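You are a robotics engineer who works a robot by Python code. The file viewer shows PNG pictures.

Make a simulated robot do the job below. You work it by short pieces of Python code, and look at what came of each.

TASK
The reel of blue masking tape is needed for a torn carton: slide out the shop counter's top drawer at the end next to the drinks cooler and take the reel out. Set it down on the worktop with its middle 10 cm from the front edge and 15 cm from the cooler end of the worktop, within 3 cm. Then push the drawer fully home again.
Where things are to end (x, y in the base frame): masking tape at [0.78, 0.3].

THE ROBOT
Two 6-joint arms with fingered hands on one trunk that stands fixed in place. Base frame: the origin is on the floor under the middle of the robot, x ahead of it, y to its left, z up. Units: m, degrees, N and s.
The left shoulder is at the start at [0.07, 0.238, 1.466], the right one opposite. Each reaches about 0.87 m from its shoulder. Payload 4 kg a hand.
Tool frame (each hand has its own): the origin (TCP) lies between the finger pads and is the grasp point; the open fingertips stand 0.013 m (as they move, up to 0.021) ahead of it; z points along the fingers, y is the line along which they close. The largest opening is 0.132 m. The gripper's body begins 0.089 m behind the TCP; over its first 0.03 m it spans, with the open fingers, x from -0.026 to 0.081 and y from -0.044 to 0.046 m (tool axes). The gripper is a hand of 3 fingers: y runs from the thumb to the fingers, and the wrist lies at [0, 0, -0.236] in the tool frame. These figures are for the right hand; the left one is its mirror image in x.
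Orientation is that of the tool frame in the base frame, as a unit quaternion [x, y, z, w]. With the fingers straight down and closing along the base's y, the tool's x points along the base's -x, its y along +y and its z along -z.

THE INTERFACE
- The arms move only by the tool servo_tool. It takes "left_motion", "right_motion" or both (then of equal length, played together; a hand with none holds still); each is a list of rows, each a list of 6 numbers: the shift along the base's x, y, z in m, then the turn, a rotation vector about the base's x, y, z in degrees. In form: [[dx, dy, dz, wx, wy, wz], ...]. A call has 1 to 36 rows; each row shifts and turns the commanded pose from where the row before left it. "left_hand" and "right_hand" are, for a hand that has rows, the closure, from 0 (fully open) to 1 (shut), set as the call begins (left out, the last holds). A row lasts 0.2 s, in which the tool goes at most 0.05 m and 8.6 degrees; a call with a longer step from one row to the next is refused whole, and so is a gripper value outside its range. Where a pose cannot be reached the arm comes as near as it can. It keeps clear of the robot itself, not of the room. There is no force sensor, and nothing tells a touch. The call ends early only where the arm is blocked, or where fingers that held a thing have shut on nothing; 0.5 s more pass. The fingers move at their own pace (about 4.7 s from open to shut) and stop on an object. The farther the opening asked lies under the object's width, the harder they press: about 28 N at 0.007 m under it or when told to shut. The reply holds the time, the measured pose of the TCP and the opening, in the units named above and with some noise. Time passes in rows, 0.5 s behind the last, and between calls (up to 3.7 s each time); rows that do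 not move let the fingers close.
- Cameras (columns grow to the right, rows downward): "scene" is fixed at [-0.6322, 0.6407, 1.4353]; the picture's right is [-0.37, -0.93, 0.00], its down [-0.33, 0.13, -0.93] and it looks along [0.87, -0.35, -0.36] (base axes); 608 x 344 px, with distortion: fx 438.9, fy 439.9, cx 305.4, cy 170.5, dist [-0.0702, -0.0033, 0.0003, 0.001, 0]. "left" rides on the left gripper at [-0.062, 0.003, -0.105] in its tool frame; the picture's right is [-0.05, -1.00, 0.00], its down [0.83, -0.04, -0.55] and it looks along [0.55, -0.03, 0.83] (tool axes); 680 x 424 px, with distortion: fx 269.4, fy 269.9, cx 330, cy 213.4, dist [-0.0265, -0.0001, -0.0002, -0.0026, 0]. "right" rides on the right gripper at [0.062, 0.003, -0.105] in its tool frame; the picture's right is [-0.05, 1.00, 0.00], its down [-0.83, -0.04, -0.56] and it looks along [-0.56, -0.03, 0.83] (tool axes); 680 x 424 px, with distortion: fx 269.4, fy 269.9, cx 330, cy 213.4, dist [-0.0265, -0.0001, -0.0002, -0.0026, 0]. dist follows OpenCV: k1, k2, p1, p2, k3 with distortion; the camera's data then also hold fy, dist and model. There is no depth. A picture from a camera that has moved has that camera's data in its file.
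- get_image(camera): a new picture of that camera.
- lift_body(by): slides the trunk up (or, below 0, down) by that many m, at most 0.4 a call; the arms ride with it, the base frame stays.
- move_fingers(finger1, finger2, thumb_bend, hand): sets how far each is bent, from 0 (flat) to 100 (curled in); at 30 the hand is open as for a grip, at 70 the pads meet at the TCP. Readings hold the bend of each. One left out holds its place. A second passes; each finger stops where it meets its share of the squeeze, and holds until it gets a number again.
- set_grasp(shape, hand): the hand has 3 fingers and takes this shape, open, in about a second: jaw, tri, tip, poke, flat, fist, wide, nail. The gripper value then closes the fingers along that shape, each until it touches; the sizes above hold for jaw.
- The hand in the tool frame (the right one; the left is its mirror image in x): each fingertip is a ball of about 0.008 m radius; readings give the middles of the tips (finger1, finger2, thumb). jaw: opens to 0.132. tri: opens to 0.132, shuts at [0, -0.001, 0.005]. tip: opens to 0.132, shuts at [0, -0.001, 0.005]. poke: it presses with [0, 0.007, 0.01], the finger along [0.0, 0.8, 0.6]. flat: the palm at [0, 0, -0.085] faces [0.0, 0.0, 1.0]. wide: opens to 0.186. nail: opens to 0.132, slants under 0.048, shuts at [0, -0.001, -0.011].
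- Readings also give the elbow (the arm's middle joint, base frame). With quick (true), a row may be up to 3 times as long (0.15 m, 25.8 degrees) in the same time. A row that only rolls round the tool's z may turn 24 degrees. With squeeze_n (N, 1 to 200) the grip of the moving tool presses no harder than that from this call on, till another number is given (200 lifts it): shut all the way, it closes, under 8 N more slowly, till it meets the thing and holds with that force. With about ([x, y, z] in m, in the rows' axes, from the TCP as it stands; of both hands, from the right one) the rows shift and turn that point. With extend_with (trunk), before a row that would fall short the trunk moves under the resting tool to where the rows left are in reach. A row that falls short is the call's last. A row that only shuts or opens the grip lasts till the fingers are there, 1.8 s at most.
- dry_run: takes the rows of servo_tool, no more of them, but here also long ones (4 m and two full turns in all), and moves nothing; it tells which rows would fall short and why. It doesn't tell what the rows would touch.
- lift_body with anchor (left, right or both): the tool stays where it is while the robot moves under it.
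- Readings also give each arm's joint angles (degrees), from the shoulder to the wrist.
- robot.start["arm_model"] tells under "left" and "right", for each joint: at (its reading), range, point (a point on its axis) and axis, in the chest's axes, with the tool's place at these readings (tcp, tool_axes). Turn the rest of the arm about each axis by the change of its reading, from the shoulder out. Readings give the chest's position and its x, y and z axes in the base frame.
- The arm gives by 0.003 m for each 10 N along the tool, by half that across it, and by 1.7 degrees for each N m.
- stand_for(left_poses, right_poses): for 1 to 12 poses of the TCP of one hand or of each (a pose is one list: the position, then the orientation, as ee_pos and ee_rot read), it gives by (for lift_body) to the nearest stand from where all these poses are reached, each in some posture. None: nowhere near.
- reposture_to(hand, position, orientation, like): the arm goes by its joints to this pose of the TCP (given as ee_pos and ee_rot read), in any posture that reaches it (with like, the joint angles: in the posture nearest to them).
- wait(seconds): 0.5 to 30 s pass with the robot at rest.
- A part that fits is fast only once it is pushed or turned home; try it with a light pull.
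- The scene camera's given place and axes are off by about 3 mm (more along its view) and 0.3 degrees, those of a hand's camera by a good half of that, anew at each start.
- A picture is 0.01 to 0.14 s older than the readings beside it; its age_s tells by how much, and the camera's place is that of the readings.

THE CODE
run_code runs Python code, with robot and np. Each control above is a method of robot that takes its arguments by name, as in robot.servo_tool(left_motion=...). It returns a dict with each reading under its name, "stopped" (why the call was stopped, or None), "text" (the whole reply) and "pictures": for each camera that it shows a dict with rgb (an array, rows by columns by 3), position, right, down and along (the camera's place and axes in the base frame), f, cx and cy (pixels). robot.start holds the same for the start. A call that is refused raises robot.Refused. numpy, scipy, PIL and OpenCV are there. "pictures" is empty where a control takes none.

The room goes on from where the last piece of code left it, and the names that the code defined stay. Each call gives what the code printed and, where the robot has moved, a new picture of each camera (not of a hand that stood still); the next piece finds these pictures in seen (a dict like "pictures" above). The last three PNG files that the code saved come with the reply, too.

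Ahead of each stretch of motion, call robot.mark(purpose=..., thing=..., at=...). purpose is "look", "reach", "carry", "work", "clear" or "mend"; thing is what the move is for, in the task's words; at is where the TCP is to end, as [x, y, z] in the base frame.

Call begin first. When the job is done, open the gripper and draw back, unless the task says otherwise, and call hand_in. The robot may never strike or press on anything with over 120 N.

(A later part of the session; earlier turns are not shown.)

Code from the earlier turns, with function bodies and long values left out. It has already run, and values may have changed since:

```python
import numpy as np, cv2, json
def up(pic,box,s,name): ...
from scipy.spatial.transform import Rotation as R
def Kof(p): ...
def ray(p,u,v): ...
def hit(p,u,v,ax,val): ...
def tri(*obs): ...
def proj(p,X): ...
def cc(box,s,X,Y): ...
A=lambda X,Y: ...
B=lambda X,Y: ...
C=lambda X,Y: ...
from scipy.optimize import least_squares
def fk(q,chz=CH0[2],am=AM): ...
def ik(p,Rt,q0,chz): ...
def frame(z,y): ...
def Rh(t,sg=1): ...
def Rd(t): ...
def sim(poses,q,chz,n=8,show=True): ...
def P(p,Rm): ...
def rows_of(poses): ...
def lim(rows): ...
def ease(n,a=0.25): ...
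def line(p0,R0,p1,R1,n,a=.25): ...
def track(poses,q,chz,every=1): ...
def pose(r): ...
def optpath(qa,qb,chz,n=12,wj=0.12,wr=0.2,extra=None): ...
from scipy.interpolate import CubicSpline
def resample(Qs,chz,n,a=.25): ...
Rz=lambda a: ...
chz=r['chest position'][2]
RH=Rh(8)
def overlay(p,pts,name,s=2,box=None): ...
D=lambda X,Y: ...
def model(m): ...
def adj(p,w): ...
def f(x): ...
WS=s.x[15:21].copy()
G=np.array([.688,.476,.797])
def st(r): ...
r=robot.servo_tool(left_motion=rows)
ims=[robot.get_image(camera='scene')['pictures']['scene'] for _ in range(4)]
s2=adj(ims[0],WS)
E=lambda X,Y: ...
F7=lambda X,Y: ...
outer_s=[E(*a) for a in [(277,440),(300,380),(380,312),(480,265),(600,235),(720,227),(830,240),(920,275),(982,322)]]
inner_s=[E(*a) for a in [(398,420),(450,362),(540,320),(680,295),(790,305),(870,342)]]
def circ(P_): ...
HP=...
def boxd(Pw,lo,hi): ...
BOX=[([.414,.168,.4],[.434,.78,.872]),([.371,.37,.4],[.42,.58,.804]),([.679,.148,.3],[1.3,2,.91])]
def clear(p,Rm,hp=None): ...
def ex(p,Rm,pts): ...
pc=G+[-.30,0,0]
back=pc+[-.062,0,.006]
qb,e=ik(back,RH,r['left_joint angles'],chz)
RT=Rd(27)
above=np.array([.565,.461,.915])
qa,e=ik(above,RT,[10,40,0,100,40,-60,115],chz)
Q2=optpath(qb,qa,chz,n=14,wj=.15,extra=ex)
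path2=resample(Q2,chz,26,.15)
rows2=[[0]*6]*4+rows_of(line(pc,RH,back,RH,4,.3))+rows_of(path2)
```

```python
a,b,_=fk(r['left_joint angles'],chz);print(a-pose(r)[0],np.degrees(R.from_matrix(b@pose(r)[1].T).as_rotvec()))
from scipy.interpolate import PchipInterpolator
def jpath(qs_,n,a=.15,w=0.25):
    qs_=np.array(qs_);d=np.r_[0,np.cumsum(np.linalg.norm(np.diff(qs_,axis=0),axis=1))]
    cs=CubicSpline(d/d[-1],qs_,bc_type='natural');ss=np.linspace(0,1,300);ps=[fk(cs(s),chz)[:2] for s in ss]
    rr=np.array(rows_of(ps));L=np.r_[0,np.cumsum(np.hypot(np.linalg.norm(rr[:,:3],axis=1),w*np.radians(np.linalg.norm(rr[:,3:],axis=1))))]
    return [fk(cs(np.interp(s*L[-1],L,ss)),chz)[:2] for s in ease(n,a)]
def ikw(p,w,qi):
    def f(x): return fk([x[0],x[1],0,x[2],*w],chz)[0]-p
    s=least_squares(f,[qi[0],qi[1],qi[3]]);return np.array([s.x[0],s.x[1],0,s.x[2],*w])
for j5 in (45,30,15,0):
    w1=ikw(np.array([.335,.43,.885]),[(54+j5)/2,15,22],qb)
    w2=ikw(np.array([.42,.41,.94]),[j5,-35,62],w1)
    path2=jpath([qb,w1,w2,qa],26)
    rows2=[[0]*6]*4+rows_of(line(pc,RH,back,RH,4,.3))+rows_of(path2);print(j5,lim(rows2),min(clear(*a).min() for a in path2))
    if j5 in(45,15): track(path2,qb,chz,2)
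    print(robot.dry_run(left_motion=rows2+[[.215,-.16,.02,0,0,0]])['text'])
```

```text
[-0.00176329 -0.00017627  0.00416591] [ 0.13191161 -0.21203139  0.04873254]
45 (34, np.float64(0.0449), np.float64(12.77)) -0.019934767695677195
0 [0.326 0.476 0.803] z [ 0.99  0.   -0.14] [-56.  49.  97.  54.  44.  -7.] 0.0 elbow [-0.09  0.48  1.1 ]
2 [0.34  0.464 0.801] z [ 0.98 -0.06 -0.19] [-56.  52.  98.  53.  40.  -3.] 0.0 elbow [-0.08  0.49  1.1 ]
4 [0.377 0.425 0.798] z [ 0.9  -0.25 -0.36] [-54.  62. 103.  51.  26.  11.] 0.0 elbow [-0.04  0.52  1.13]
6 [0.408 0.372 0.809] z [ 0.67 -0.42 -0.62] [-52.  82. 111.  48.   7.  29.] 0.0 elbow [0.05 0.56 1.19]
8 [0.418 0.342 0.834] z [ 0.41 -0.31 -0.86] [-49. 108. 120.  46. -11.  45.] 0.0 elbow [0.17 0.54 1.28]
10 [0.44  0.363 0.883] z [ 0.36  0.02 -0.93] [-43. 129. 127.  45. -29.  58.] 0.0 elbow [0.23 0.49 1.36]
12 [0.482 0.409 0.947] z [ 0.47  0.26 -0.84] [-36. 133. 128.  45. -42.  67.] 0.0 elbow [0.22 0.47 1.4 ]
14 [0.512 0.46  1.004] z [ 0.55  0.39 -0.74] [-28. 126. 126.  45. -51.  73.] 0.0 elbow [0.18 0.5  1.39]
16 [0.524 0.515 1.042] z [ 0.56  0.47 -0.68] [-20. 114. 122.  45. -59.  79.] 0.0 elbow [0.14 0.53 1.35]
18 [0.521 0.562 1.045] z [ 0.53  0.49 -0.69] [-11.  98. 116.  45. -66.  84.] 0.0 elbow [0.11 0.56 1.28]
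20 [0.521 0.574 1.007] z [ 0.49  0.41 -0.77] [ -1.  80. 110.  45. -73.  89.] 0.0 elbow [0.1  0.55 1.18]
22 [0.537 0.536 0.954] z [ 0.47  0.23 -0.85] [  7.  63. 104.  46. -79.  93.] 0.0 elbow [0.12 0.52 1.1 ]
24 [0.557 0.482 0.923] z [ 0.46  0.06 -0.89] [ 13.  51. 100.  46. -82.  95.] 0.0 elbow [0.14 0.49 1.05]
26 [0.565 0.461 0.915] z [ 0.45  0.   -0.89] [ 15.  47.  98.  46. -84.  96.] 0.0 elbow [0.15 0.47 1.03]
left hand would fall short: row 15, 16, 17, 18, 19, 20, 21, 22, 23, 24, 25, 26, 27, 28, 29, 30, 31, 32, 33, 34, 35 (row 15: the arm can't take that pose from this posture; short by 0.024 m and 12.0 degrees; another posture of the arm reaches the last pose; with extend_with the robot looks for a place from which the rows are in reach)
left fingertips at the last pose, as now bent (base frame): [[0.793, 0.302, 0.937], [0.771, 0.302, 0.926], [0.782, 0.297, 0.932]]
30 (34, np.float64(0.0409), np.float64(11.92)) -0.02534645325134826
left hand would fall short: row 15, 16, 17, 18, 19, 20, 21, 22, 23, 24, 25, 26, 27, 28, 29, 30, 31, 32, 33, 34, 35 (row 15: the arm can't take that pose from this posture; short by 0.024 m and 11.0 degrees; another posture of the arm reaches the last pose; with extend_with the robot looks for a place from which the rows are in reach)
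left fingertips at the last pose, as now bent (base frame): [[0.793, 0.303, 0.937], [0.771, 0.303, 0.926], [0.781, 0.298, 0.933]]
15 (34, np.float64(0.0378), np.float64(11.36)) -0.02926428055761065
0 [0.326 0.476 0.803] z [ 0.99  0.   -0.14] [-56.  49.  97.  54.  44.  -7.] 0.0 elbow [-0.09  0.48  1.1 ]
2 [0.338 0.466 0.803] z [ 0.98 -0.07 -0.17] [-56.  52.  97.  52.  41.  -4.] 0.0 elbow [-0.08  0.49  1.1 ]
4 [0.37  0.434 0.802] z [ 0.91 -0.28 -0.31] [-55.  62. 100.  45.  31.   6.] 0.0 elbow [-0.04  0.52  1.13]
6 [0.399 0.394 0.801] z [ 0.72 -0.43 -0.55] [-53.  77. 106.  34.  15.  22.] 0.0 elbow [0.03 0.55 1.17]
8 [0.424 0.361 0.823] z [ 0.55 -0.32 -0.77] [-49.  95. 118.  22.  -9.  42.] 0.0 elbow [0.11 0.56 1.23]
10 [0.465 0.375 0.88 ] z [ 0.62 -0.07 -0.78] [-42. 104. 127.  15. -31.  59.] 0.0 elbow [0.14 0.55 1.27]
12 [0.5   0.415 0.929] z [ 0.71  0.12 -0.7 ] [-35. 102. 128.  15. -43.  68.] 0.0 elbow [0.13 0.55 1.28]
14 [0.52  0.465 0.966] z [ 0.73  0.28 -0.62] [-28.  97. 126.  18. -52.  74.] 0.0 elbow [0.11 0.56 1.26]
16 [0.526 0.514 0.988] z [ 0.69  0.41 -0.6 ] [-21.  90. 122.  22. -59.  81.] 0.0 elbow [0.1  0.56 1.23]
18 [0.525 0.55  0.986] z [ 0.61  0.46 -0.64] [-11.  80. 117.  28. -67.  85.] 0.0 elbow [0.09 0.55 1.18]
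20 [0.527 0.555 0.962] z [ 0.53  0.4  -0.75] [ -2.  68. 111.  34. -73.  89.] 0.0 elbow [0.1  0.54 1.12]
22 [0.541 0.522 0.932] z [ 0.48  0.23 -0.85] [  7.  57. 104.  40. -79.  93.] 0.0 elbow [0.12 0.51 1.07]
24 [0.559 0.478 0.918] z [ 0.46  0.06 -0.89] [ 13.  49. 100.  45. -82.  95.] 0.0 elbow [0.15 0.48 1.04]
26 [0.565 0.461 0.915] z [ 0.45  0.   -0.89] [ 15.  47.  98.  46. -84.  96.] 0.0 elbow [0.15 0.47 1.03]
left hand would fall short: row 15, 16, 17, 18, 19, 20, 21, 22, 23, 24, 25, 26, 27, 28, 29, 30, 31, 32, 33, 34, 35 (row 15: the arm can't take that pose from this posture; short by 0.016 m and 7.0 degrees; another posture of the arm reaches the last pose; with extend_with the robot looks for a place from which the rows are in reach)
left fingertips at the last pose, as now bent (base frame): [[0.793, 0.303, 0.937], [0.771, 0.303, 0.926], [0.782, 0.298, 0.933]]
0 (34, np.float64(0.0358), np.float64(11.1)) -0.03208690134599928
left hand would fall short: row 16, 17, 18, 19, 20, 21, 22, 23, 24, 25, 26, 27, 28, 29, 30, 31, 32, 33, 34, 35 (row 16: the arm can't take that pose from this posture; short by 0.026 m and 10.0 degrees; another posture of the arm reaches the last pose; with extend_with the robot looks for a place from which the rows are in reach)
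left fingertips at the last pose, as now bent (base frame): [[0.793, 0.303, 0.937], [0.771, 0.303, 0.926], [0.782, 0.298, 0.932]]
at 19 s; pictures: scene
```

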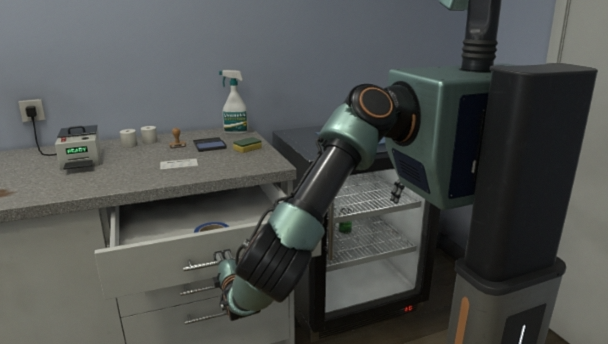

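```python
def spath(ps,R0,R1,n,a=.2,r0=0.,r1=1.):
    # smooth (Bezier) tool path through control points, turning between shares r0..r1 of it
    from math import comb
    ps=np.array(ps,float);m=len(ps)-1;tt=np.linspace(0,1,400)
    Bz=sum(comb(m,i)*np.outer(tt**i*(1-tt)**(m-i),ps[i]) for i in range(m+1))
    L=np.r_[0,np.cumsum(np.linalg.norm(np.diff(Bz,axis=0),axis=1))];rv=R.from_matrix(R1@R0.T).as_rotvec()
    return [(np.array([np.interp(s*L[-1],L,Bz[:,k]) for k in range(3)]),R.from_rotvec(rv*np.clip((s-r0)/(r1-r0),0,1)).as_matrix()@R0) for s in ease(n,a)]
above=np.array([.565,.461,.94]);qa,e=ik(above,RT,qa,chz);print(qa)
for w,yaw,t in [([.36,.43,.96],10,-10),([.36,.45,.97],15,-15),([.37,.46,.97],10,-20),([.38,.46,.975],12,-15)]:
    R1=Rz(yaw)@Rh(t)
    pth=spath([pc,pc+[-.085,0,.004],pc+[-.09,0,.03],[.31,w[1],.94],w],RH,R1,16,.2,.15,1)
    print('---',w,yaw,t);qw=track(pth,np.array(r['left_joint angles']),chz,2)
    print([round(float(clear(*a).min()),3) for a in pth])
    for s_ in np.linspace(0,1,7):
        a,b,_=fk(qw*(1-s_)+qa*s_,chz);print('   ',a.round(3),b[:,2].round(2),clear(a,b).min().round(3))
```

```text
[ 16.81404928  48.53171467   0.          99.68989032  47.71791424
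 -86.40368623  97.28121464]
--- [0.36, 0.43, 0.96] 10 -10
0 [0.388 0.476 0.797] z [ 0.99  0.   -0.14] [-45.  46.  93.  49.  34.  -4.] 0.0 elbow [-0.07  0.47  1.06]
2 [0.376 0.476 0.798] z [ 0.99  0.   -0.14] [-47.  46.  94.  50.  36.  -5.] 0.0 elbow [-0.07  0.47  1.06]
4 [0.344 0.475 0.804] z [ 0.99  0.01 -0.13] [-53.  48.  96.  54.  42.  -7.] 0.0 elbow [-0.08  0.48  1.08]
6 [0.318 0.47  0.827] z [ 1.    0.04 -0.07] [-59.  49. 100.  59.  49. -13.] 0.0 elbow [-0.09  0.48  1.11]
8 [0.312 0.459 0.862] z [ 1.    0.07 -0.01] [-65.  53. 107.  66.  56. -20.] 0.0 elbow [-0.09  0.49  1.13]
10 [0.317 0.448 0.897] z [0.99 0.1  0.05] [-66.  54. 113.  71.  60. -26.] 0.004 elbow [-0.09  0.5   1.13]
12 [0.33  0.438 0.93 ] z [0.99 0.13 0.11] [-66.  56. 118.  75.  63. -32.] 0.005 elbow [-0.08  0.5   1.14]
14 [0.35  0.431 0.954] z [0.97 0.16 0.16] [-66.  60. 122.  81.  67. -37.] 0.0 elbow [-0.06  0.52  1.15]
16 [0.36 0.43 0.96] z [0.97 0.17 0.17] [-63.  59. 123.  82.  65. -38.] 0.0 elbow [-0.06  0.51  1.14]
[-0.028, -0.025, -0.017, -0.002, 0.015, 0.03, 0.04, 0.044, 0.043, 0.039, 0.037, 0.04, 0.048, 0.047, 0.036, 0.029, 0.027]
    [0.36 0.43 0.96] [0.97 0.17 0.17] 0.027
    [0.432 0.382 0.939] [ 0.99 -0.09  0.06] -0.005
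    [0.488 0.353 0.917] [ 0.96 -0.27 -0.12] -0.01
    [0.532 0.351 0.898] [ 0.88 -0.32 -0.34] 0.02
    [0.562 0.376 0.892] [ 0.78 -0.27 -0.57] 0.051
    [0.575 0.417 0.905] [ 0.64 -0.14 -0.76] 0.055
    [0.565 0.461 0.94 ] [ 0.45  0.   -0.89] 0.095
--- [0.36, 0.45, 0.97] 15 -15
0 [0.388 0.476 0.797] z [ 0.99  0.   -0.14] [-45.  46.  93.  49.  34.  -4.] 0.0 elbow [-0.07  0.47  1.06]
2 [0.376 0.476 0.798] z [ 0.99  0.   -0.14] [-47.  46.  94.  50.  36.  -5.] 0.0 elbow [-0.07  0.47  1.06]
4 [0.344 0.476 0.804] z [ 0.99  0.01 -0.12] [-53.  48.  96.  54.  42.  -8.] 0.0 elbow [-0.08  0.48  1.08]
6 [0.317 0.472 0.829] z [ 1.    0.06 -0.05] [-59.  48. 100.  59.  50. -13.] 0.0 elbow [-0.1   0.48  1.1 ]
8 [0.312 0.466 0.865] z [0.99 0.11 0.03] [-63.  51. 106.  66.  57. -20.] 0.0 elbow [-0.1   0.49  1.12]
10 [0.318 0.46  0.902] z [0.98 0.15 0.1 ] [-65.  54. 112.  72.  63. -27.] 0.0 elbow [-0.09  0.5   1.13]
12 [0.331 0.454 0.936] z [0.96 0.2  0.17] [-65.  56. 117.  77.  67. -33.] 0.0 elbow [-0.08  0.5   1.13]
14 [0.351 0.45  0.963] z [0.94 0.24 0.24] [-61.  55. 120.  79.  68. -37.] 0.0 elbow [-0.08  0.5   1.12]
16 [0.36 0.45 0.97] z [0.93 0.25 0.26] [-59.  54. 120.  79.  66. -39.] 0.0 elbow [-0.08  0.5   1.12]
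[-0.028, -0.025, -0.016, -0.002, 0.016, 0.03, 0.04, 0.043, 0.04, 0.035, 0.035, 0.041, 0.052, 0.04, 0.032, 0.029, 0.028]
    [0.36 0.45 0.97] [0.93 0.25 0.26] 0.028
    [0.44  0.398 0.948] [ 0.99 -0.02  0.13] -0.003
    [0.5   0.363 0.925] [ 0.97 -0.22 -0.06] 0.006
    [0.544 0.356 0.906] [ 0.9 -0.3 -0.3] 0.03
    [0.571 0.375 0.897] [ 0.8  -0.27 -0.54] 0.054
    [0.58  0.415 0.907] [ 0.65 -0.15 -0.75] 0.05
    [0.565 0.461 0.94 ] [ 0.45  0.   -0.89] 0.095
--- [0.37, 0.46, 0.97] 10 -20
0 [0.388 0.476 0.797] z [ 0.99  0.   -0.14] [-45.  46.  93.  49.  34.  -4.] 0.0 elbow [-0.07  0.47  1.06]
2 [0.376 0.476 0.798] z [ 0.99  0.   -0.14] [-47.  46.  94.  50.  36.  -5.] 0.0 elbow [-0.07  0.47  1.07]
4 [0.343 0.476 0.805] z [ 0.99  0.01 -0.12] [-53.  48.  96.  53.  42.  -7.] 0.0 elbow [-0.08  0.48  1.08]
6 [0.317 0.474 0.83 ] z [ 1.    0.04 -0.03] [-58.  48.  99.  56.  51. -10.] 0.0 elbow [-0.1   0.48  1.1 ]
8 [0.313 0.47  0.868] z [1.   0.07 0.06] [-62.  51. 104.  62.  59. -16.] 0.0 elbow [-0.09  0.49  1.12]
10 [0.321 0.466 0.905] z [0.98 0.1  0.15] [-64.  54. 108.  67.  64. -21.] 0.0 elbow [-0.09  0.5   1.13]
12 [0.337 0.462 0.939] z [0.96 0.13 0.24] [-63.  56. 112.  70.  68. -25.] 0.0 elbow [-0.07  0.51  1.13]
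14 [0.36  0.46  0.964] z [0.94 0.15 0.32] [-58.  55. 113.  72.  68. -28.] 0.0 elbow [-0.07  0.5   1.12]
16 [0.37 0.46 0.97] z [0.93 0.16 0.34] [-55.  54. 113.  71.  67. -28.] 0.0 elbow [-0.07  0.5   1.1 ]
[-0.028, -0.025, -0.016, -0.001, 0.016, 0.031, 0.039, 0.04, 0.037, 0.031, 0.032, 0.04, 0.042, 0.028, 0.022, 0.021, 0.022]
    [0.37 0.46 0.97] [0.93 0.16 0.34] 0.022
    [0.451 0.419 0.941] [ 0.99 -0.04  0.16] -0.014
    [0.513 0.392 0.916] [ 0.98 -0.18 -0.07] 0.013
    [0.556 0.385 0.898] [ 0.92 -0.24 -0.31] 0.025
    [0.58  0.399 0.893] [ 0.81 -0.21 -0.55] 0.047
    [0.584 0.427 0.906] [ 0.65 -0.12 -0.75] 0.049
    [0.565 0.461 0.94 ] [ 0.45  0.   -0.89] 0.095
--- [0.38, 0.46, 0.975] 12 -15
0 [0.388 0.476 0.797] z [ 0.99  0.   -0.14] [-45.  46.  93.  49.  34.  -4.] 0.0 elbow [-0.07  0.47  1.06]
2 [0.376 0.476 0.798] z [ 0.99  0.   -0.14] [-47.  46.  94.  50.  36.  -5.] 0.0 elbow [-0.07  0.47  1.07]
4 [0.341 0.476 0.805] z [ 0.99  0.01 -0.12] [-54.  48.  96.  54.  42.  -8.] 0.0 elbow [-0.08  0.48  1.09]
6 [0.316 0.473 0.833] z [ 1.    0.05 -0.05] [-60.  50. 101.  60.  51. -13.] 0.0 elbow [-0.09  0.48  1.11]
8 [0.314 0.469 0.872] z [1.   0.09 0.03] [-65.  55. 107.  68.  59. -20.] 0.0 elbow [-0.09  0.5   1.13]
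10 [0.325 0.465 0.91 ] z [0.99 0.12 0.1 ] [-66.  58. 112.  73.  65. -25.] 0.0031 elbow [-0.07  0.51  1.14]
12 [0.344 0.462 0.944] z [0.97 0.16 0.17] [-66.  63. 116.  80.  70. -31.] 0.0017 elbow [-0.05  0.52  1.15]
14 [0.369 0.46  0.969] z [0.95 0.19 0.24] [-62.  63. 118.  83.  71. -35.] 0.0 elbow [-0.04  0.53  1.14]
16 [0.38  0.46  0.975] z [0.94 0.2  0.26] [-59.  61. 118.  83.  68. -36.] 0.0 elbow [-0.05  0.52  1.13]
[-0.028, -0.025, -0.016, -0.0, 0.018, 0.033, 0.041, 0.042, 0.038, 0.033, 0.035, 0.044, 0.039, 0.026, 0.022, 0.022, 0.023]
    [0.38  0.46  0.975] [0.94 0.2  0.26] 0.023
    [0.453 0.411 0.954] [ 0.99 -0.05  0.12] 0.0
    [0.509 0.379 0.932] [ 0.97 -0.23 -0.08] 0.014
    [0.549 0.371 0.912] [ 0.9  -0.29 -0.31] 0.038
    [0.574 0.388 0.903] [ 0.8  -0.25 -0.55] 0.055
    [0.58  0.423 0.911] [ 0.65 -0.14 -0.75] 0.052
    [0.565 0.461 0.94 ] [ 0.45  0.   -0.89] 0.095
at 19 s; pictures: none, as the robot has not moved
```

```python
above=np.array([.575,.461,.95]);qa,e=ik(above,RT,qa,chz);print(qa)
for w,yaw,t in [([.47,.45,.99],8,-6),([.48,.46,1.0],10,-8)]:
    R1=Rz(yaw)@Rd(90-t)
    pth=spath([pc,pc+[-.085,0,.002],pc+[-.10,0,.01],[.28,.42,.90],[.33,.42,.97],w],RH,R1,22,.18,.13,1)
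    print('---',w,yaw,t);qw=track(pth,np.array(r['left_joint angles']),chz,2)
    print([round(float(clear(*a).min()),3) for a in pth])
    for s_ in np.linspace(0,1,7):
        a,b,_=fk(qw*(1-s_)+qa*s_,chz);print('   ',a.round(3),b[:,2].round(2),clear(a,b).min().round(3))
    rows2=[[0]*6]*5+rows_of(pth);print(lim(rows2));print(robot.dry_run(left_motion=rows2)['text'])
```

```text
[ 20.21686309  46.53309989   0.          97.94155728  46.19050144
 -88.81524853  95.77947815]
--- [0.47, 0.45, 0.99] 8 -6
0 [0.388 0.476 0.797] z [ 0.99  0.   -0.14] [-45.  46.  93.  49.  34.  -4.] 0.0 elbow [-0.07  0.47  1.06]
2 [0.378 0.476 0.797] z [ 0.99  0.   -0.14] [-47.  46.  94.  50.  36.  -5.] 0.0 elbow [-0.07  0.47  1.06]
4 [0.348 0.475 0.8  ] z [ 0.99  0.   -0.14] [-52.  48.  96.  53.  40.  -6.] 0.0 elbow [-0.08  0.48  1.08]
6 [0.313 0.468 0.817] z [ 0.99 -0.01 -0.11] [-60.  50.  99.  56.  48.   1.] 0.0 elbow [-0.09  0.48  1.11]
8 [0.302 0.454 0.852] z [ 1.   -0.01 -0.07] [-66.  54. 105.  62.  55.   6.] 0.0038 elbow [-0.09  0.5   1.13]
10 [0.31  0.442 0.889] z [ 1.    0.   -0.03] [-66.  55. 110.  65.  57.  13.] 0.0159 elbow [-0.09  0.5   1.13]
12 [0.33  0.435 0.923] z [1.   0.02 0.01] [-66.  59. 115.  72.  60.  17.] 0.0203 elbow [-0.07  0.51  1.14]
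14 [0.359 0.433 0.95 ] z [1.   0.04 0.04] [-66.  66. 120.  83.  65.  22.] 0.018 elbow [-0.03  0.53  1.16]
16 [0.394 0.436 0.969] z [1.   0.07 0.07] [-66.  78. 122.  94.  71.  30.] 0.0119 elbow [0.02 0.55 1.18]
18 [0.431 0.442 0.982] z [0.99 0.1  0.09] [-66.  90. 123. 106.  78.  42.] 0.0052 elbow [0.08 0.56 1.21]
20 [0.46  0.448 0.988] z [0.99 0.13 0.1 ] [-65.  99. 122. 114.  82.  53.] 0.0 elbow [0.13 0.56 1.23]
22 [0.47 0.45 0.99] z [0.98 0.14 0.1 ] [-66. 103. 121. 117.  85.  58.] 0.001 elbow [0.15 0.55 1.24]
[-0.028, -0.026, -0.018, -0.005, 0.012, 0.031, 0.046, 0.054, 0.057, 0.054, 0.049, 0.049, 0.056, 0.052, 0.041, 0.04, 0.048, 0.061, 0.075, 0.089, 0.09, 0.087, 0.087]
    [0.47  0.45  0.991] [0.99 0.14 0.1 ] 0.087
    [0.517 0.416 0.998] [ 0.99 -0.11  0.03] 0.094
    [0.546 0.395 0.993] [ 0.95 -0.28 -0.12] 0.103
    [0.567 0.397 0.974] [ 0.89 -0.32 -0.32] 0.089
    [0.582 0.419 0.952] [ 0.8  -0.26 -0.54] 0.07
    [0.586 0.446 0.941] [ 0.67 -0.12 -0.74] 0.065
    [0.575 0.461 0.95 ] [ 0.45  0.   -0.89] 0.089
(27, np.float64(0.02), np.float64(5.81))
left hand would fall short: row 13, 14, 15, 16, 17 (row 13: joint 1 at its end (1 is at the shoulder); short by 0.007 m and 2.0 degrees; another posture of the arm reaches the last pose; with extend_with the robot looks for a place from which the rows are in reach)
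left fingertips at the last pose, as now bent (base frame): [[0.472, 0.452, 1.002], [0.475, 0.452, 0.978], [0.473, 0.447, 0.99]]
--- [0.48, 0.46, 1.0] 10 -8
0 [0.388 0.476 0.797] z [ 0.99  0.   -0.14] [-45.  46.  93.  49.  34.  -4.] 0.0 elbow [-0.07  0.47  1.06]
2 [0.378 0.476 0.797] z [ 0.99  0.   -0.14] [-47.  46.  94.  50.  36.  -5.] 0.0 elbow [-0.07  0.47  1.06]
4 [0.346 0.475 0.8  ] z [ 0.99  0.   -0.14] [-53.  48.  96.  53.  41.  -7.] 0.0 elbow [-0.08  0.48  1.08]
6 [0.311 0.467 0.819] z [ 0.99 -0.01 -0.1 ] [-60.  50.  99.  56.  49.   0.] 0.0 elbow [-0.09  0.49  1.11]
8 [0.302 0.453 0.856] z [ 1.   -0.   -0.05] [-66.  54. 106.  62.  55.   6.] 0.0044 elbow [-0.09  0.5   1.13]
10 [0.313 0.441 0.894] z [ 1.    0.01 -0.01] [-66.  55. 110.  65.  58.  12.] 0.0152 elbow [-0.09  0.5   1.14]
12 [0.335 0.436 0.929] z [1.   0.03 0.03] [-66.  60. 116.  74.  61.  16.] 0.0181 elbow [-0.07  0.52  1.15]
14 [0.366 0.436 0.956] z [1.   0.05 0.07] [-66.  69. 120.  85.  67.  22.] 0.0147 elbow [-0.02  0.54  1.16]
16 [0.402 0.442 0.976] z [0.99 0.09 0.1 ] [-66.  81. 122.  97.  75.  31.] 0.0088 elbow [0.04 0.55 1.19]
18 [0.44 0.45 0.99] z [0.98 0.13 0.12] [-64.  90. 122. 107.  79.  42.] 0.0028 elbow [0.08 0.56 1.21]
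20 [0.47  0.457 0.998] z [0.98 0.16 0.14] [-66. 103. 120. 118.  87.  55.] 0.0006 elbow [0.15 0.55 1.24]
22 [0.48 0.46 1.  ] z [0.98 0.17 0.14] [-66. 106. 120. 121.  89.  59.] 0.0016 elbow [0.16 0.55 1.25]
[-0.028, -0.025, -0.018, -0.004, 0.014, 0.033, 0.047, 0.054, 0.056, 0.052, 0.047, 0.048, 0.058, 0.045, 0.037, 0.041, 0.054, 0.069, 0.085, 0.094, 0.09, 0.089, 0.089]
    [0.48  0.46  1.001] [0.98 0.17 0.13] 0.09
    [0.526 0.427 1.009] [ 1.   -0.08  0.05] 0.102
    [0.554 0.405 1.004] [ 0.96 -0.26 -0.1 ] 0.113
    [0.572 0.404 0.983] [ 0.9  -0.31 -0.3 ] 0.09
    [0.585 0.423 0.959] [ 0.81 -0.25 -0.53] 0.071
    [0.587 0.448 0.944] [ 0.67 -0.12 -0.73] 0.065
    [0.575 0.461 0.95 ] [ 0.45  0.   -0.89] 0.089
(27, np.float64(0.0208), np.float64(5.83))
left hand would fall short: row 13, 14, 15, 16 (row 13: joint 1 at its end (1 is at the shoulder); short by 0.01 m and 3.0 degrees; another posture of the arm reaches the last pose; with extend_with the robot looks for a place from which the rows are in reach)
left fingertips at the last pose, as now bent (base frame): [[0.482, 0.462, 1.012], [0.485, 0.463, 0.988], [0.483, 0.457, 1.0]]
at 19 s; pictures: scene
```

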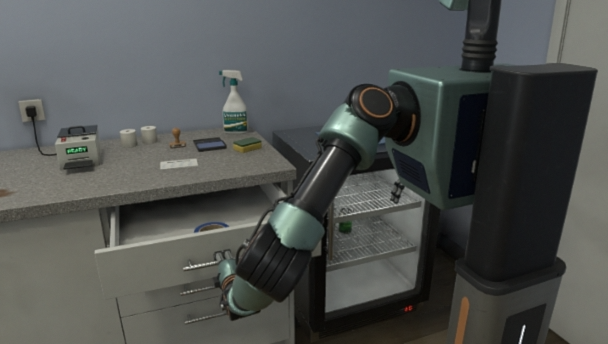

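```python
sm=lambda s,a,b:(lambda u:u*u*(3-2*u))(np.clip((s-a)/(b-a),0,1))
def arc(w,yaw,t,n=20):
    pos=spath([pc,pc+[-.08,0,.002],pc+[-.09,0,.01],[.29,.43,.90],[.35,.42,.97],w],RH,RH,n,.18)
    out=[]
    for (p_,_),s in zip(pos,ease(n,.18)):
        k=sm(s,.08,.62)
        out.append((p_,Rz(yaw*k)@Rh(8+(t-8)*k)@Rz(-90*sm(s,.12,1.0))))
    return out
for w,yaw,t in [([.51,.435,.985],13,-6),([.52,.44,.99],15,-8)]:
    pth=arc(w,yaw,t);print('---',w,yaw,t,pth[-1][1].round(2));qw=track(pth,np.array(r['left_joint angles']),chz,2)
    print([round(float(clear(*a).min()),3) for a in pth])
    for s_ in np.linspace(0,1,7):
        a,b,_=fk(qw*(1-s_)+qa*s_,chz);print('   ',a.round(3),b[:,2].round(2),clear(a,b).min().round(3))
    rows2=[[0]*6]*5+rows_of(pth);print(lim(rows2));print(robot.dry_run(left_motion=rows2)['text'])
```

```text
--- [0.51, 0.435, 0.985] 13 -6 [[ 0.1  -0.22  0.97]
 [ 0.02  0.97  0.22]
 [-0.99  0.    0.1 ]]
0 [0.388 0.476 0.797] z [ 0.99  0.   -0.14] [-45.  46.  93.  49.  34.  -4.] 0.0 elbow [-0.07  0.47  1.06]
2 [0.375 0.476 0.797] z [ 0.99  0.   -0.14] [-47.  46.  94.  50.  36.  -5.] 0.0 elbow [-0.07  0.47  1.07]
4 [0.338 0.474 0.803] z [ 0.99  0.01 -0.13] [-54.  48.  97.  54.  42.  -8.] 0.0 elbow [-0.09  0.48  1.09]
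6 [0.312 0.462 0.836] z [ 1.    0.06 -0.08] [-62.  51. 104.  63.  50. -11.] 0.0 elbow [-0.1   0.49  1.12]
8 [0.319 0.448 0.878] z [0.99 0.13 0.  ] [-65.  52. 113.  72.  56.  -9.] 0.0 elbow [-0.1   0.49  1.13]
10 [0.342 0.437 0.915] z [0.98 0.2  0.07] [-62.  51. 119.  78.  57.  -1.] 0.0 elbow [-0.09  0.49  1.12]
12 [0.376 0.431 0.944] z [0.97 0.22 0.1 ] [-58.  53. 123.  86.  57.  10.] 0.0 elbow [-0.08  0.5   1.11]
14 [0.417 0.43  0.965] z [0.97 0.22 0.1 ] [-52.  56. 125.  95.  54.  21.] 0.0 elbow [-0.05  0.5   1.1 ]
16 [0.46  0.431 0.977] z [0.97 0.22 0.1 ] [-42.  53. 123. 101.  47.  27.] 0.0 elbow [-0.04  0.5   1.08]
18 [0.497 0.434 0.984] z [0.97 0.22 0.1 ] [-33.  49. 120. 105.  39.  26.] 0.0 elbow [-0.02  0.48  1.04]
20 [0.51  0.435 0.985] z [0.97 0.22 0.1 ] [-30.  47. 118. 107.  37.  24.] 0.0 elbow [-0.01  0.47  1.03]
[-0.028, -0.025, -0.015, 0.0, 0.022, 0.039, 0.045, 0.043, 0.032, 0.027, 0.035, 0.025, 0.015, 0.03, 0.049, 0.069, 0.08, 0.074, 0.072, 0.072, 0.073]
    [0.51  0.435 0.985] [0.97 0.22 0.1 ] 0.073
    [0.555 0.373 1.003] [ 0.99 -0.09  0.1 ] 0.094
    [0.582 0.331 0.998] [ 0.95 -0.32 -0.04] 0.092
    [0.598 0.32  0.976] [ 0.87 -0.43 -0.26] 0.06
    [0.605 0.344 0.953] [ 0.77 -0.38 -0.52] 0.041
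    [0.599 0.396 0.941] [ 0.64 -0.22 -0.74] 0.047
    [0.575 0.461 0.95 ] [ 0.45  0.   -0.89] 0.089
(25, np.float64(0.0227), np.float64(9.34))
every row is in reach
left fingertips at the last pose, as now bent (base frame): [[0.512, 0.437, 0.996], [0.515, 0.438, 0.973], [0.514, 0.432, 0.984]]
--- [0.52, 0.44, 0.99] 15 -8 [[ 0.13 -0.26  0.96]
 [ 0.04  0.97  0.26]
 [-0.99  0.    0.14]]
0 [0.388 0.476 0.797] z [ 0.99  0.   -0.14] [-45.  46.  93.  49.  34.  -4.] 0.0 elbow [-0.07  0.47  1.06]
2 [0.375 0.476 0.797] z [ 0.99  0.   -0.14] [-47.  46.  94.  50.  36.  -5.] 0.0 elbow [-0.07  0.47  1.07]
4 [0.337 0.474 0.804] z [ 0.99  0.01 -0.13] [-54.  48.  97.  54.  43.  -8.] 0.0 elbow [-0.09  0.48  1.09]
6 [0.312 0.461 0.838] z [ 1.    0.07 -0.07] [-62.  50. 105.  64.  51. -12.] 0.0 elbow [-0.1   0.48  1.12]
8 [0.321 0.447 0.881] z [0.99 0.15 0.02] [-64.  50. 113.  72.  56.  -9.] 0.0 elbow [-0.1   0.48  1.12]
10 [0.346 0.437 0.919] z [0.97 0.23 0.1 ] [-60.  48. 119.  77.  56.  -2.] 0.0 elbow [-0.1   0.48  1.1 ]
12 [0.382 0.432 0.948] z [0.96 0.26 0.14] [-54.  48. 122.  84.  55.   8.] 0.0 elbow [-0.09  0.48  1.09]
14 [0.424 0.432 0.968] z [0.96 0.26 0.14] [-48.  50. 123.  93.  51.  19.] 0.0 elbow [-0.06  0.49  1.08]
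16 [0.469 0.435 0.981] z [0.96 0.26 0.14] [-38.  48. 121.  99.  45.  25.] 0.0 elbow [-0.04  0.48  1.05]
18 [0.507 0.439 0.988] z [0.96 0.26 0.14] [-29.  44. 118. 104.  38.  24.] 0.0 elbow [-0.02  0.46  1.02]
20 [0.52 0.44 0.99] z [0.96 0.26 0.14] [-27.  43. 116. 105.  36.  22.] 0.0 elbow [-0.01  0.46  1.01]
[-0.028, -0.025, -0.015, 0.001, 0.023, 0.04, 0.045, 0.04, 0.029, 0.025, 0.034, 0.016, 0.014, 0.034, 0.055, 0.074, 0.075, 0.072, 0.073, 0.074, 0.074]
    [0.52 0.44 0.99] [0.96 0.26 0.14] 0.074
    [0.566 0.377 1.009] [ 0.99 -0.06  0.13] 0.1
    [0.592 0.332 1.004] [ 0.95 -0.31 -0.01] 0.091
    [0.607 0.32  0.981] [ 0.88 -0.42 -0.24] 0.059
    [0.611 0.343 0.956] [ 0.78 -0.38 -0.5 ] 0.038
    [0.602 0.395 0.942] [ 0.64 -0.22 -0.74] 0.045
    [0.575 0.461 0.95 ] [ 0.45  0.   -0.89] 0.089
(25, np.float64(0.0234), np.float64(9.33))
every row is in reach
left fingertips at the last pose, as now bent (base frame): [[0.522, 0.442, 1.002], [0.525, 0.443, 0.978], [0.524, 0.437, 0.99]]
at 19 s; pictures: scene
```

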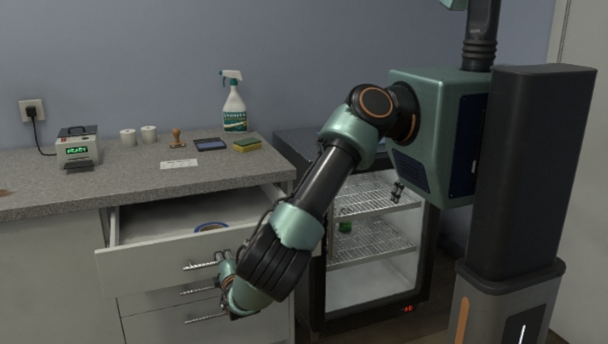

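```python
HP2=np.array([[sx*.012,sy*.035,.008] for sx in(-1,1) for sy in(-1,1)]+[[sx*.015,sy*.062,-.04] for sx in(-1,1) for sy in(-1,1)]+[[-.075,0,-.095]]+[[.04*np.cos(a),.04*np.sin(a),z] for a in np.arange(8)*np.pi/4 for z in(-.1,-.13,-.16,-.2,-.24)])
def arc(w,yaw,t,yend,n=23):
    pos=spath([pc,pc+[-.08,0,.002],pc+[-.09,0,.01],[.29,.43,.90],[.35,.41,.975],w],RH,RH,n,.18)
    out=[]
    for (p_,_),s in zip(pos,ease(n,.18)):
        k=sm(s,.08,.6)
        out.append((p_,Rz(yaw*k+(yend-yaw)*sm(s,.6,1.1))@Rh(8+(t-8)*k)@Rz(-90*sm(s,.12,1.0))))
    return out
for w,yaw,t,ye in [([.53,.42,.99],12,-10,-1)]:
    pth=arc(w,yaw,t,ye);qw=track(pth,np.array(r['left_joint angles']),chz,2)
    print([round(float(clear(*a,HP2).min()),3) for a in pth])
    for s_ in np.linspace(0,1,7):
        a,b,_=fk(qw*(1-s_)+qa*s_,chz);print('   ',a.round(3),b[:,2].round(2),clear(a,b,HP2).min().round(3))
    rows2=[[0]*6]*5+rows_of(pth);print(lim(rows2));print(robot.dry_run(left_motion=rows2)['text'])
```

```text
0 [0.388 0.476 0.797] z [ 0.99  0.   -0.14] [-45.  46.  93.  49.  34.  -4.] 0.0 elbow [-0.07  0.47  1.06]
2 [0.378 0.476 0.797] z [ 0.99  0.   -0.14] [-47.  46.  94.  50.  36.  -5.] 0.0 elbow [-0.07  0.47  1.06]
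4 [0.348 0.475 0.801] z [ 0.99  0.   -0.14] [-52.  48.  96.  53.  41.  -7.] 0.0 elbow [-0.08  0.48  1.08]
6 [0.316 0.466 0.824] z [ 1.    0.03 -0.09] [-60.  50. 101.  59.  48. -10.] 0.0 elbow [-0.1   0.48  1.11]
8 [0.314 0.451 0.862] z [ 1.    0.09 -0.01] [-63.  50. 108.  66.  54. -10.] 0.0 elbow [-0.1   0.48  1.12]
10 [0.33  0.438 0.898] z [0.98 0.15 0.09] [-62.  48. 114.  69.  56.  -4.] 0.0 elbow [-0.1   0.48  1.11]
12 [0.356 0.428 0.929] z [0.97 0.19 0.16] [-57.  46. 118.  73.  55.   4.] 0.0 elbow [-0.1   0.47  1.09]
14 [0.39  0.422 0.953] z [0.96 0.2  0.17] [-53.  47. 121.  79.  52.  14.] 0.0 elbow [-0.08  0.47  1.08]
16 [0.429 0.419 0.97 ] z [0.97 0.16 0.17] [-47.  51. 121.  85.  49.  26.] 0.0 elbow [-0.06  0.49  1.08]
18 [0.469 0.418 0.981] z [0.98 0.1  0.17] [-41.  53. 119.  87.  42.  39.] 0.0 elbow [-0.03  0.49  1.07]
20 [0.507 0.419 0.988] z [0.98 0.04 0.17] [-33.  52. 114.  84.  34.  49.] 0.0 elbow [-0.01  0.49  1.06]
22 [0.527 0.42  0.99 ] z [0.98 0.01 0.17] [-28.  50. 111.  81.  29.  53.] 0.0 elbow [-0.    0.48  1.04]
23 [0.53 0.42 0.99] z [0.98 0.01 0.17] [-28.  50. 111.  81.  28.  54.] 0.0 elbow [0.   0.48 1.04]
[-0.03, -0.028, -0.02, -0.007, 0.01, 0.029, 0.04, 0.042, 0.044, 0.048, 0.056, 0.049, 0.038, 0.036, 0.043, 0.041, 0.048, 0.059, 0.054, 0.049, 0.049, 0.047, 0.046, 0.046]
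    [0.53 0.42 0.99] [0.98 0.01 0.17] 0.046
    [0.568 0.385 0.978] [ 0.98 -0.17  0.02] 0.053
    [0.592 0.367 0.961] [ 0.94 -0.28 -0.18] 0.068
    [0.606 0.37  0.944] [ 0.87 -0.3  -0.39] 0.052
    [0.609 0.39  0.934] [ 0.77 -0.24 -0.6 ] 0.045
    [0.599 0.423 0.935] [ 0.63 -0.13 -0.77] 0.055
    [0.575 0.461 0.95 ] [ 0.45  0.   -0.89] 0.088
(28, np.float64(0.021), np.float64(8.09))
every row is in reach
left fingertips at the last pose, as now bent (base frame): [[0.531, 0.421, 1.002], [0.535, 0.421, 0.978], [0.532, 0.416, 0.99]]
at 19 s; pictures: scene
```

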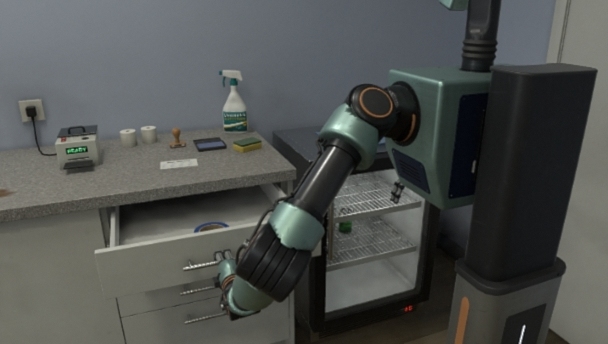

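```python
cl=[round(float(clear(*a).min()),3) for a in pth];print(cl)
robot.mark(purpose='clear',thing="top drawer's handle",at=[.388,.477,.796])
r=robot.servo_tool(left_motion=[[0]*6],left_hand=0.74);st(r)
assert r['left_grip_width']>.025
robot.mark(purpose='reach',thing='reel of blue masking tape',at=[.585,.46,.78])
r=robot.servo_tool(left_motion=rows_of(pth),left_hand=0.0 if min(cl[6:])>.018 else .3);st(r)
```

```text
[-0.028, -0.026, -0.018, -0.005, 0.012, 0.031, 0.042, 0.045, 0.039, 0.029, 0.024, 0.033, 0.024, 0.01, 0.021, 0.038, 0.056, 0.072, 0.072, 0.068, 0.069, 0.07, 0.071, 0.071]
{'stopped': None, 'clock': 20.5, 'left_ee_pos': [0.3888, 0.4774, 0.7956], 'left_ee_rot': [0.534, 0.533, 0.464, 0.465], 'left_grip_width': 0.0363, 'left_bend': [60.0, 60.0, 58.0], 'left_fingertips': [[-0.0119, 0.0257, 0.0053], [0.0124, 0.0247, 0.0048], [-0.0005, -0.0275, 0.0042]], 'left_joint angles': [-45.0, 46.1, 0.0, 93.4, 49.3, 34.8, -4.2], 'chest position': [0.0017, 0.0005, 1.2378]}
{'stopped': None, 'clock': 25.4, 'left_ee_pos': [0.5294, 0.4184, 0.9896], 'left_ee_rot': [-0.004, 0.643, 0.004, 0.766], 'left_grip_width': 0.0904, 'left_bend': [42.0, 42.0, 43.0], 'left_fingertips': [[-0.012, 0.0533, 0.0047], [0.0121, 0.0545, 0.0051], [0.0, -0.0552, 0.0039]], 'left_joint angles': [-27.9, 50.2, 0.0, 111.6, 81.8, 29.0, 52.8], 'chest position': [0.0028, -0.0001, 1.2361]}
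at 25 s; pictures: scene, left
```

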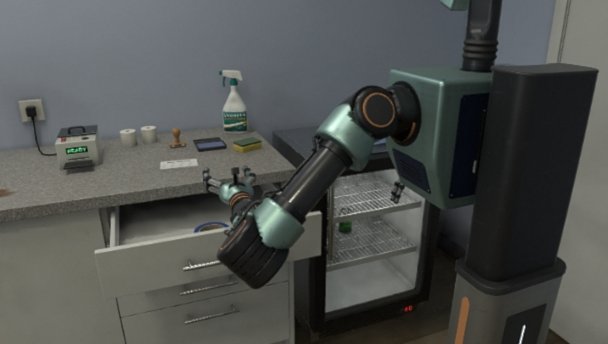

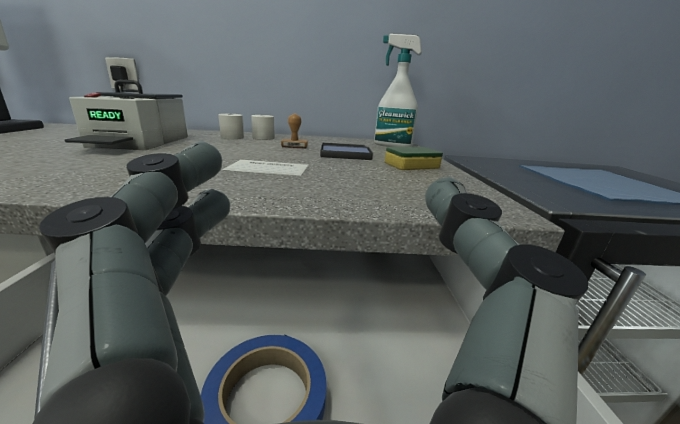

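```python
L3=seen['left'];up(L3,(190,325,345,424),10,'reel1.png')
```

```text
at 25 s; pictures: reel1.png
```

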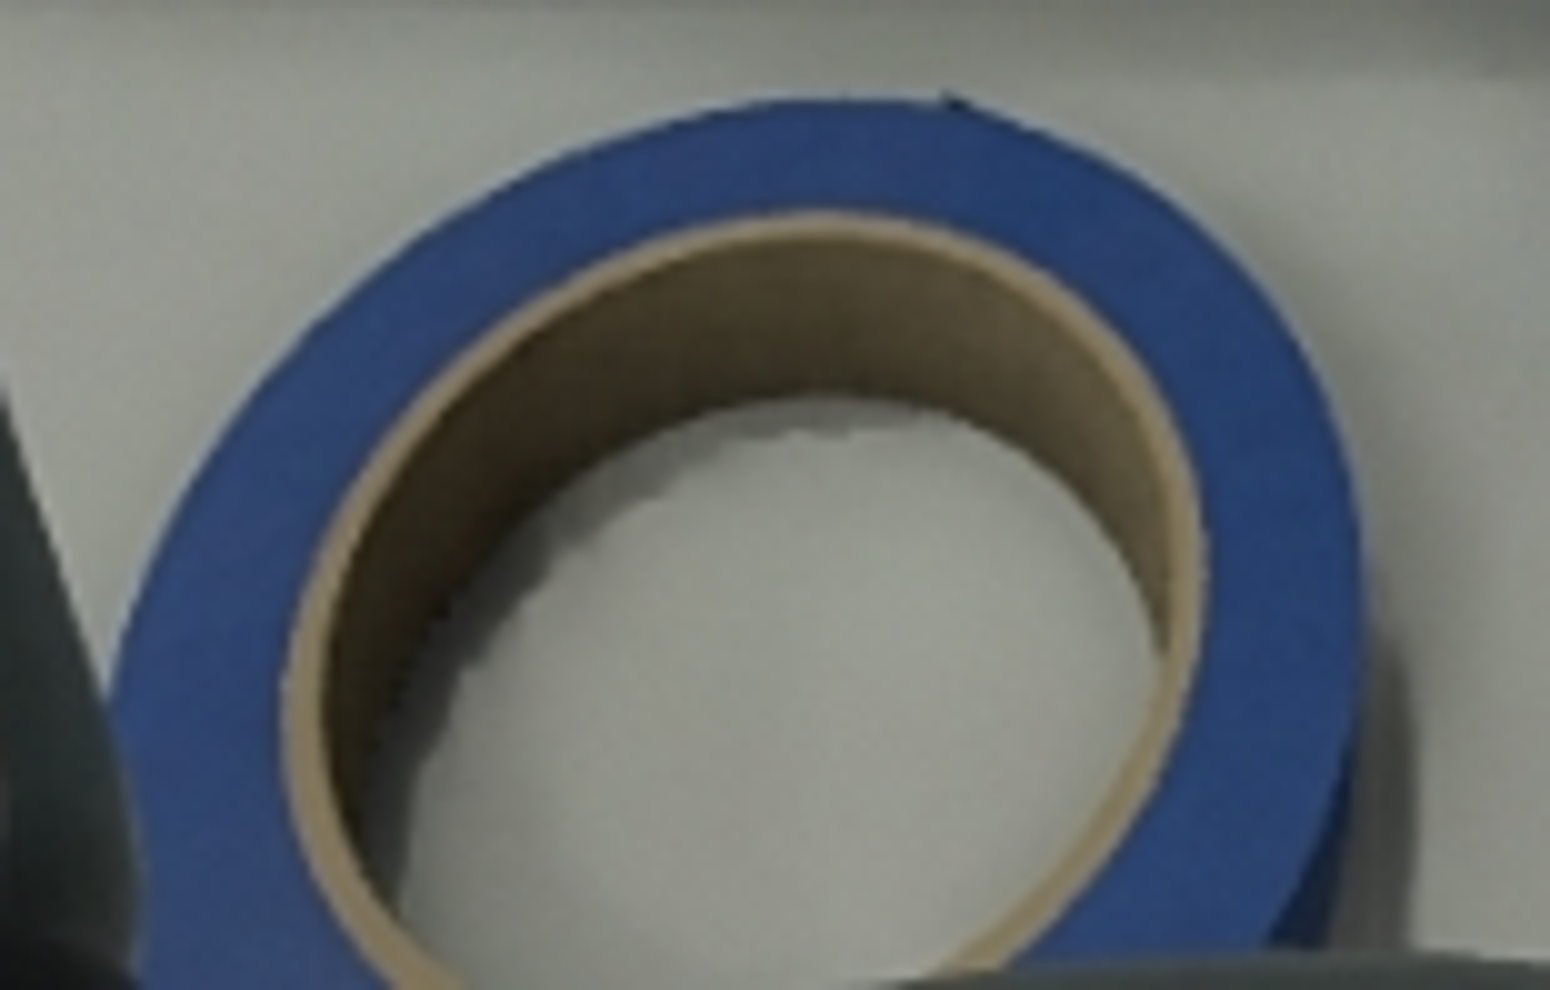

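```python
G3=lambda X,Y:cc((190,325),10,X,Y)
o3=[G3(*a) for a in [(115,670),(190,490),(310,330),(480,195),(680,118),(850,97),(1080,150),(1230,260),(1325,400),(1363,580),(1345,750),(1275,920)]]
i3=[G3(*a) for a in [(400,920),(335,790),(325,680),(365,535),(480,375),(650,265),(820,237),(990,278),(1110,385),(1168,540),(1160,660),(1090,820),(960,955)]]
b3=[G3(*a) for a in [(400,690),(470,555),(600,455),(720,408),(840,395),(980,428),(1080,505),(1140,600)]]
def res(p,uv,z,c,rad): return [np.linalg.norm(hit(p,*u,2,z)[:2]-c)-rad for u in uv]
def f(x):
    c=x[:2];zt,zb,ro,ri=x[2:]
    return np.r_[res(L3,o3,zt,c,ro),res(L3,i3,zt,c,ri),res(L3,b3,zb,c,ri),.2*np.array(res(s2,outer_s,zt,c,ro)),.2*np.array(res(s2,inner_s,zt,c,ri))]
s=least_squares(f,[.59,.46,.785,.76,.053,.038]);print(s.x.round(4),s.fun.std())
print('edge',hit(L3,330,217,2,.9105),hit(L3,330,249,0,.679))
print('sponge',hit(L3,405,169,2,.9105),hit(L3,439,169,2,.9105),'paper',hit(L3,301,175,2,.9105))
```

```text
[0.5749 0.465  0.7913 0.7681 0.0546 0.0369] 0.00038450424215762016
edge [0.68129485 0.41350536 0.9105    ] [0.679      0.41140227 0.87193112]
sponge [0.92025829 0.26979022 0.9105    ] [0.93679653 0.19708857 0.9105    ] paper [0.83967179 0.46046815 0.9105    ]
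at 25 s; pictures: none, as the robot has not moved
```

```python
RT=Rd(24);above=np.array([.568,.465,.95])
qa,e=ik(above,RT,qa,chz);print(qa,e,ik(np.array([.778,.299,.93]),RT,[50,5,0,30,0,-60,90],chz),ik(np.array([.575,.465,.78]),RT,qa,chz))
robot.mark(purpose='reach',thing='reel of blue masking tape',at=[.575,.465,.783])
r=robot.reposture_to(hand='left',position=above.tolist(),orientation=R.from_matrix(RT).as_quat().tolist(),like=qa.tolist());print(r['text'])
```

```text
[ 21.71378271  46.29501599   0.          96.7189908   46.36113966
 -92.46977809  94.88026442] 1.017402870146828e-11 (array([ 62.94121212,   5.88286918,   0.        ,  36.93806176,
         4.75199223, -76.1896939 ,  85.17174935]), np.float64(5.2563938884248555e-11)) (array([ 14.52554033,  33.83965123,   0.        ,  79.6700956 ,
        35.31713754, -72.12939988,  83.98353697]), np.float64(1.1926487723411578e-12))
clock: 29.3
left_ee_pos: [0.5674, 0.4659, 0.9519]
left_ee_rot: [0.0, 0.978, 0.0, 0.208]
left_grip_width: 0.0904
left_shape: jaw
left_bend: [42.0, 42.0, 43.0]
left_fingertips: [[-0.012, 0.0533, 0.0047], [0.0121, 0.0545, 0.0051], [0.0, -0.0552, 0.0039]]
left_joint angles: [21.2, 47.5, 0.0, 97.8, 47.4, -92.3, 95.7]
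left_elbow: [0.1747, 0.4735, 1.0446]
right_ee_pos: [0.5448, -0.2375, 0.8003]
right_ee_rot: [0.0, 1.0, -0.001, -0.001]
right_grip_width: 0.1319
right_shape: jaw
right_bend: [30.0, 30.0, 30.0]
right_fingertips: [[0.0116, 0.0739, 0.005], [-0.0128, 0.0737, 0.0053], [-0.0002, -0.0744, 0.0039]]
right_joint angles: [25.5, 0.0, 0.0, 84.3, -0.1, -109.8, -90.0]
right_elbow: [0.2323, -0.2404, 0.9603]
trunk travel left (down, up): [-0.682, 0.258]
chest position: [0.0034, 0.0013, 1.2364]
chest axes: [[1.0, 0.0, -0.0025], [0.0, 1.0, -0.001], [0.0025, 0.001, 1.0]]
at 29 s; pictures: scene, left
```

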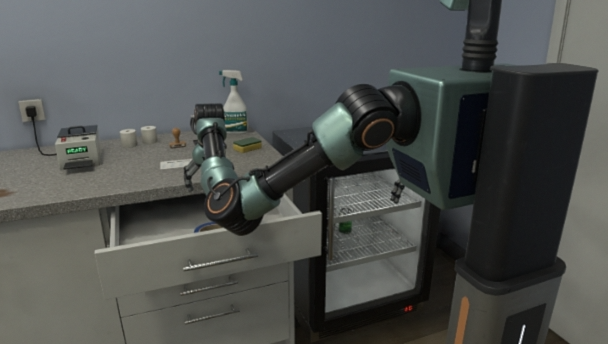

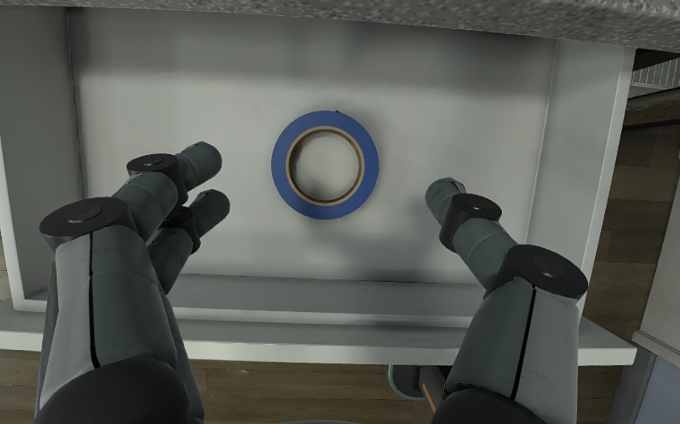

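```python
L4=seen['left']
from scipy.ndimage import map_coordinates
def blue_edge(p,c,r0,r1,angs=None):
    im=p['rgb'].astype(float);g=im[...,0]  # red channel: low on the tape, high on the ground
    out=[]
    for a in (np.linspace(0,2*np.pi,48,endpoint=False) if angs is None else angs):
        rr=np.arange(r0,r1,.1);u=c[0]+rr*np.cos(a);v=c[1]+rr*np.sin(a)
        pr=map_coordinates(g,[v,u],order=1);th=(pr[:15].mean()+pr[-15:].mean())/2
        k=np.argmax(pr>th);out.append((u[k],v[k]))
    return out
o4=blue_edge(L4,(325,165),49,60)
def f(x):
    c=x[:2];zt,zb,ro,ri=x[2:]
    return np.r_[res(L3,o3,zt,c,ro),res(L3,i3,zt,c,ri),res(L3,b3,zb,c,ri),.6*np.array(res(L4,o4,zt,c,ro)),.2*np.array(res(s2,outer_s,zt,c,ro)),.2*np.array(res(s2,inner_s,zt,c,ri))]
s=least_squares(f,s.x);print(s.x.round(4),s.fun.std())
for z in (.78,.785,.79,.795): print(z,circ([hit(L4,*u,2,z) for u in o4]),circ([hit(L3,*u,2,z) for u in o3]))
print('front top',hit(L4,330,363,2,.869),hit(L4,330,344,2,.869),hit(L4,633,365,2,.869),'worktop',hit(L4,330,20,2,.873))
for z in (.76,.765,.77): print('floor',hit(L4,330,278,2,z),hit(L4,544,130,2,z),hit(L4,78,130,2,z))
up(L4,(255,95,395,235),8,'reel2.png')
```

```text
[0.5812 0.4664 0.783  0.7581 0.0567 0.0382] 0.0006589370188802387
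0.78 (array([0.5818, 0.466 ]), np.float64(0.0575), np.float64(0.0002)) (array([0.5826, 0.4672]), np.float64(0.0571), np.float64(0.0002))
0.785 (array([0.5818, 0.466 ]), np.float64(0.0566), np.float64(0.0002)) (array([0.5793, 0.4663]), np.float64(0.056), np.float64(0.0002))
0.79 (array([0.5818, 0.466 ]), np.float64(0.0556), np.float64(0.0002)) (array([0.576 , 0.4653]), np.float64(0.0549), np.float64(0.0002))
0.795 (array([0.5818, 0.4661]), np.float64(0.0546), np.float64(0.0002)) (array([0.5726, 0.4644]), np.float64(0.0537), np.float64(0.0002))
front top [0.41763053 0.45446374 0.869     ] [0.43576187 0.45537587 0.869     ] [0.41702425 0.17290399 0.869     ] worktop [0.67909398 0.4669574  0.873     ]
floor [0.44770929 0.45375253 0.76      ] [0.63663752 0.21364424 0.76      ] [0.60965654 0.74244561 0.76      ]
floor [0.4498536  0.45396036 0.765     ] [0.63574927 0.21770613 0.765     ] [0.60920138 0.73801952 0.765     ]
floor [0.45199792 0.45416818 0.77      ] [0.63486103 0.22176802 0.77      ] [0.60874622 0.73359342 0.77      ]
at 29 s; pictures: reel2.png
```

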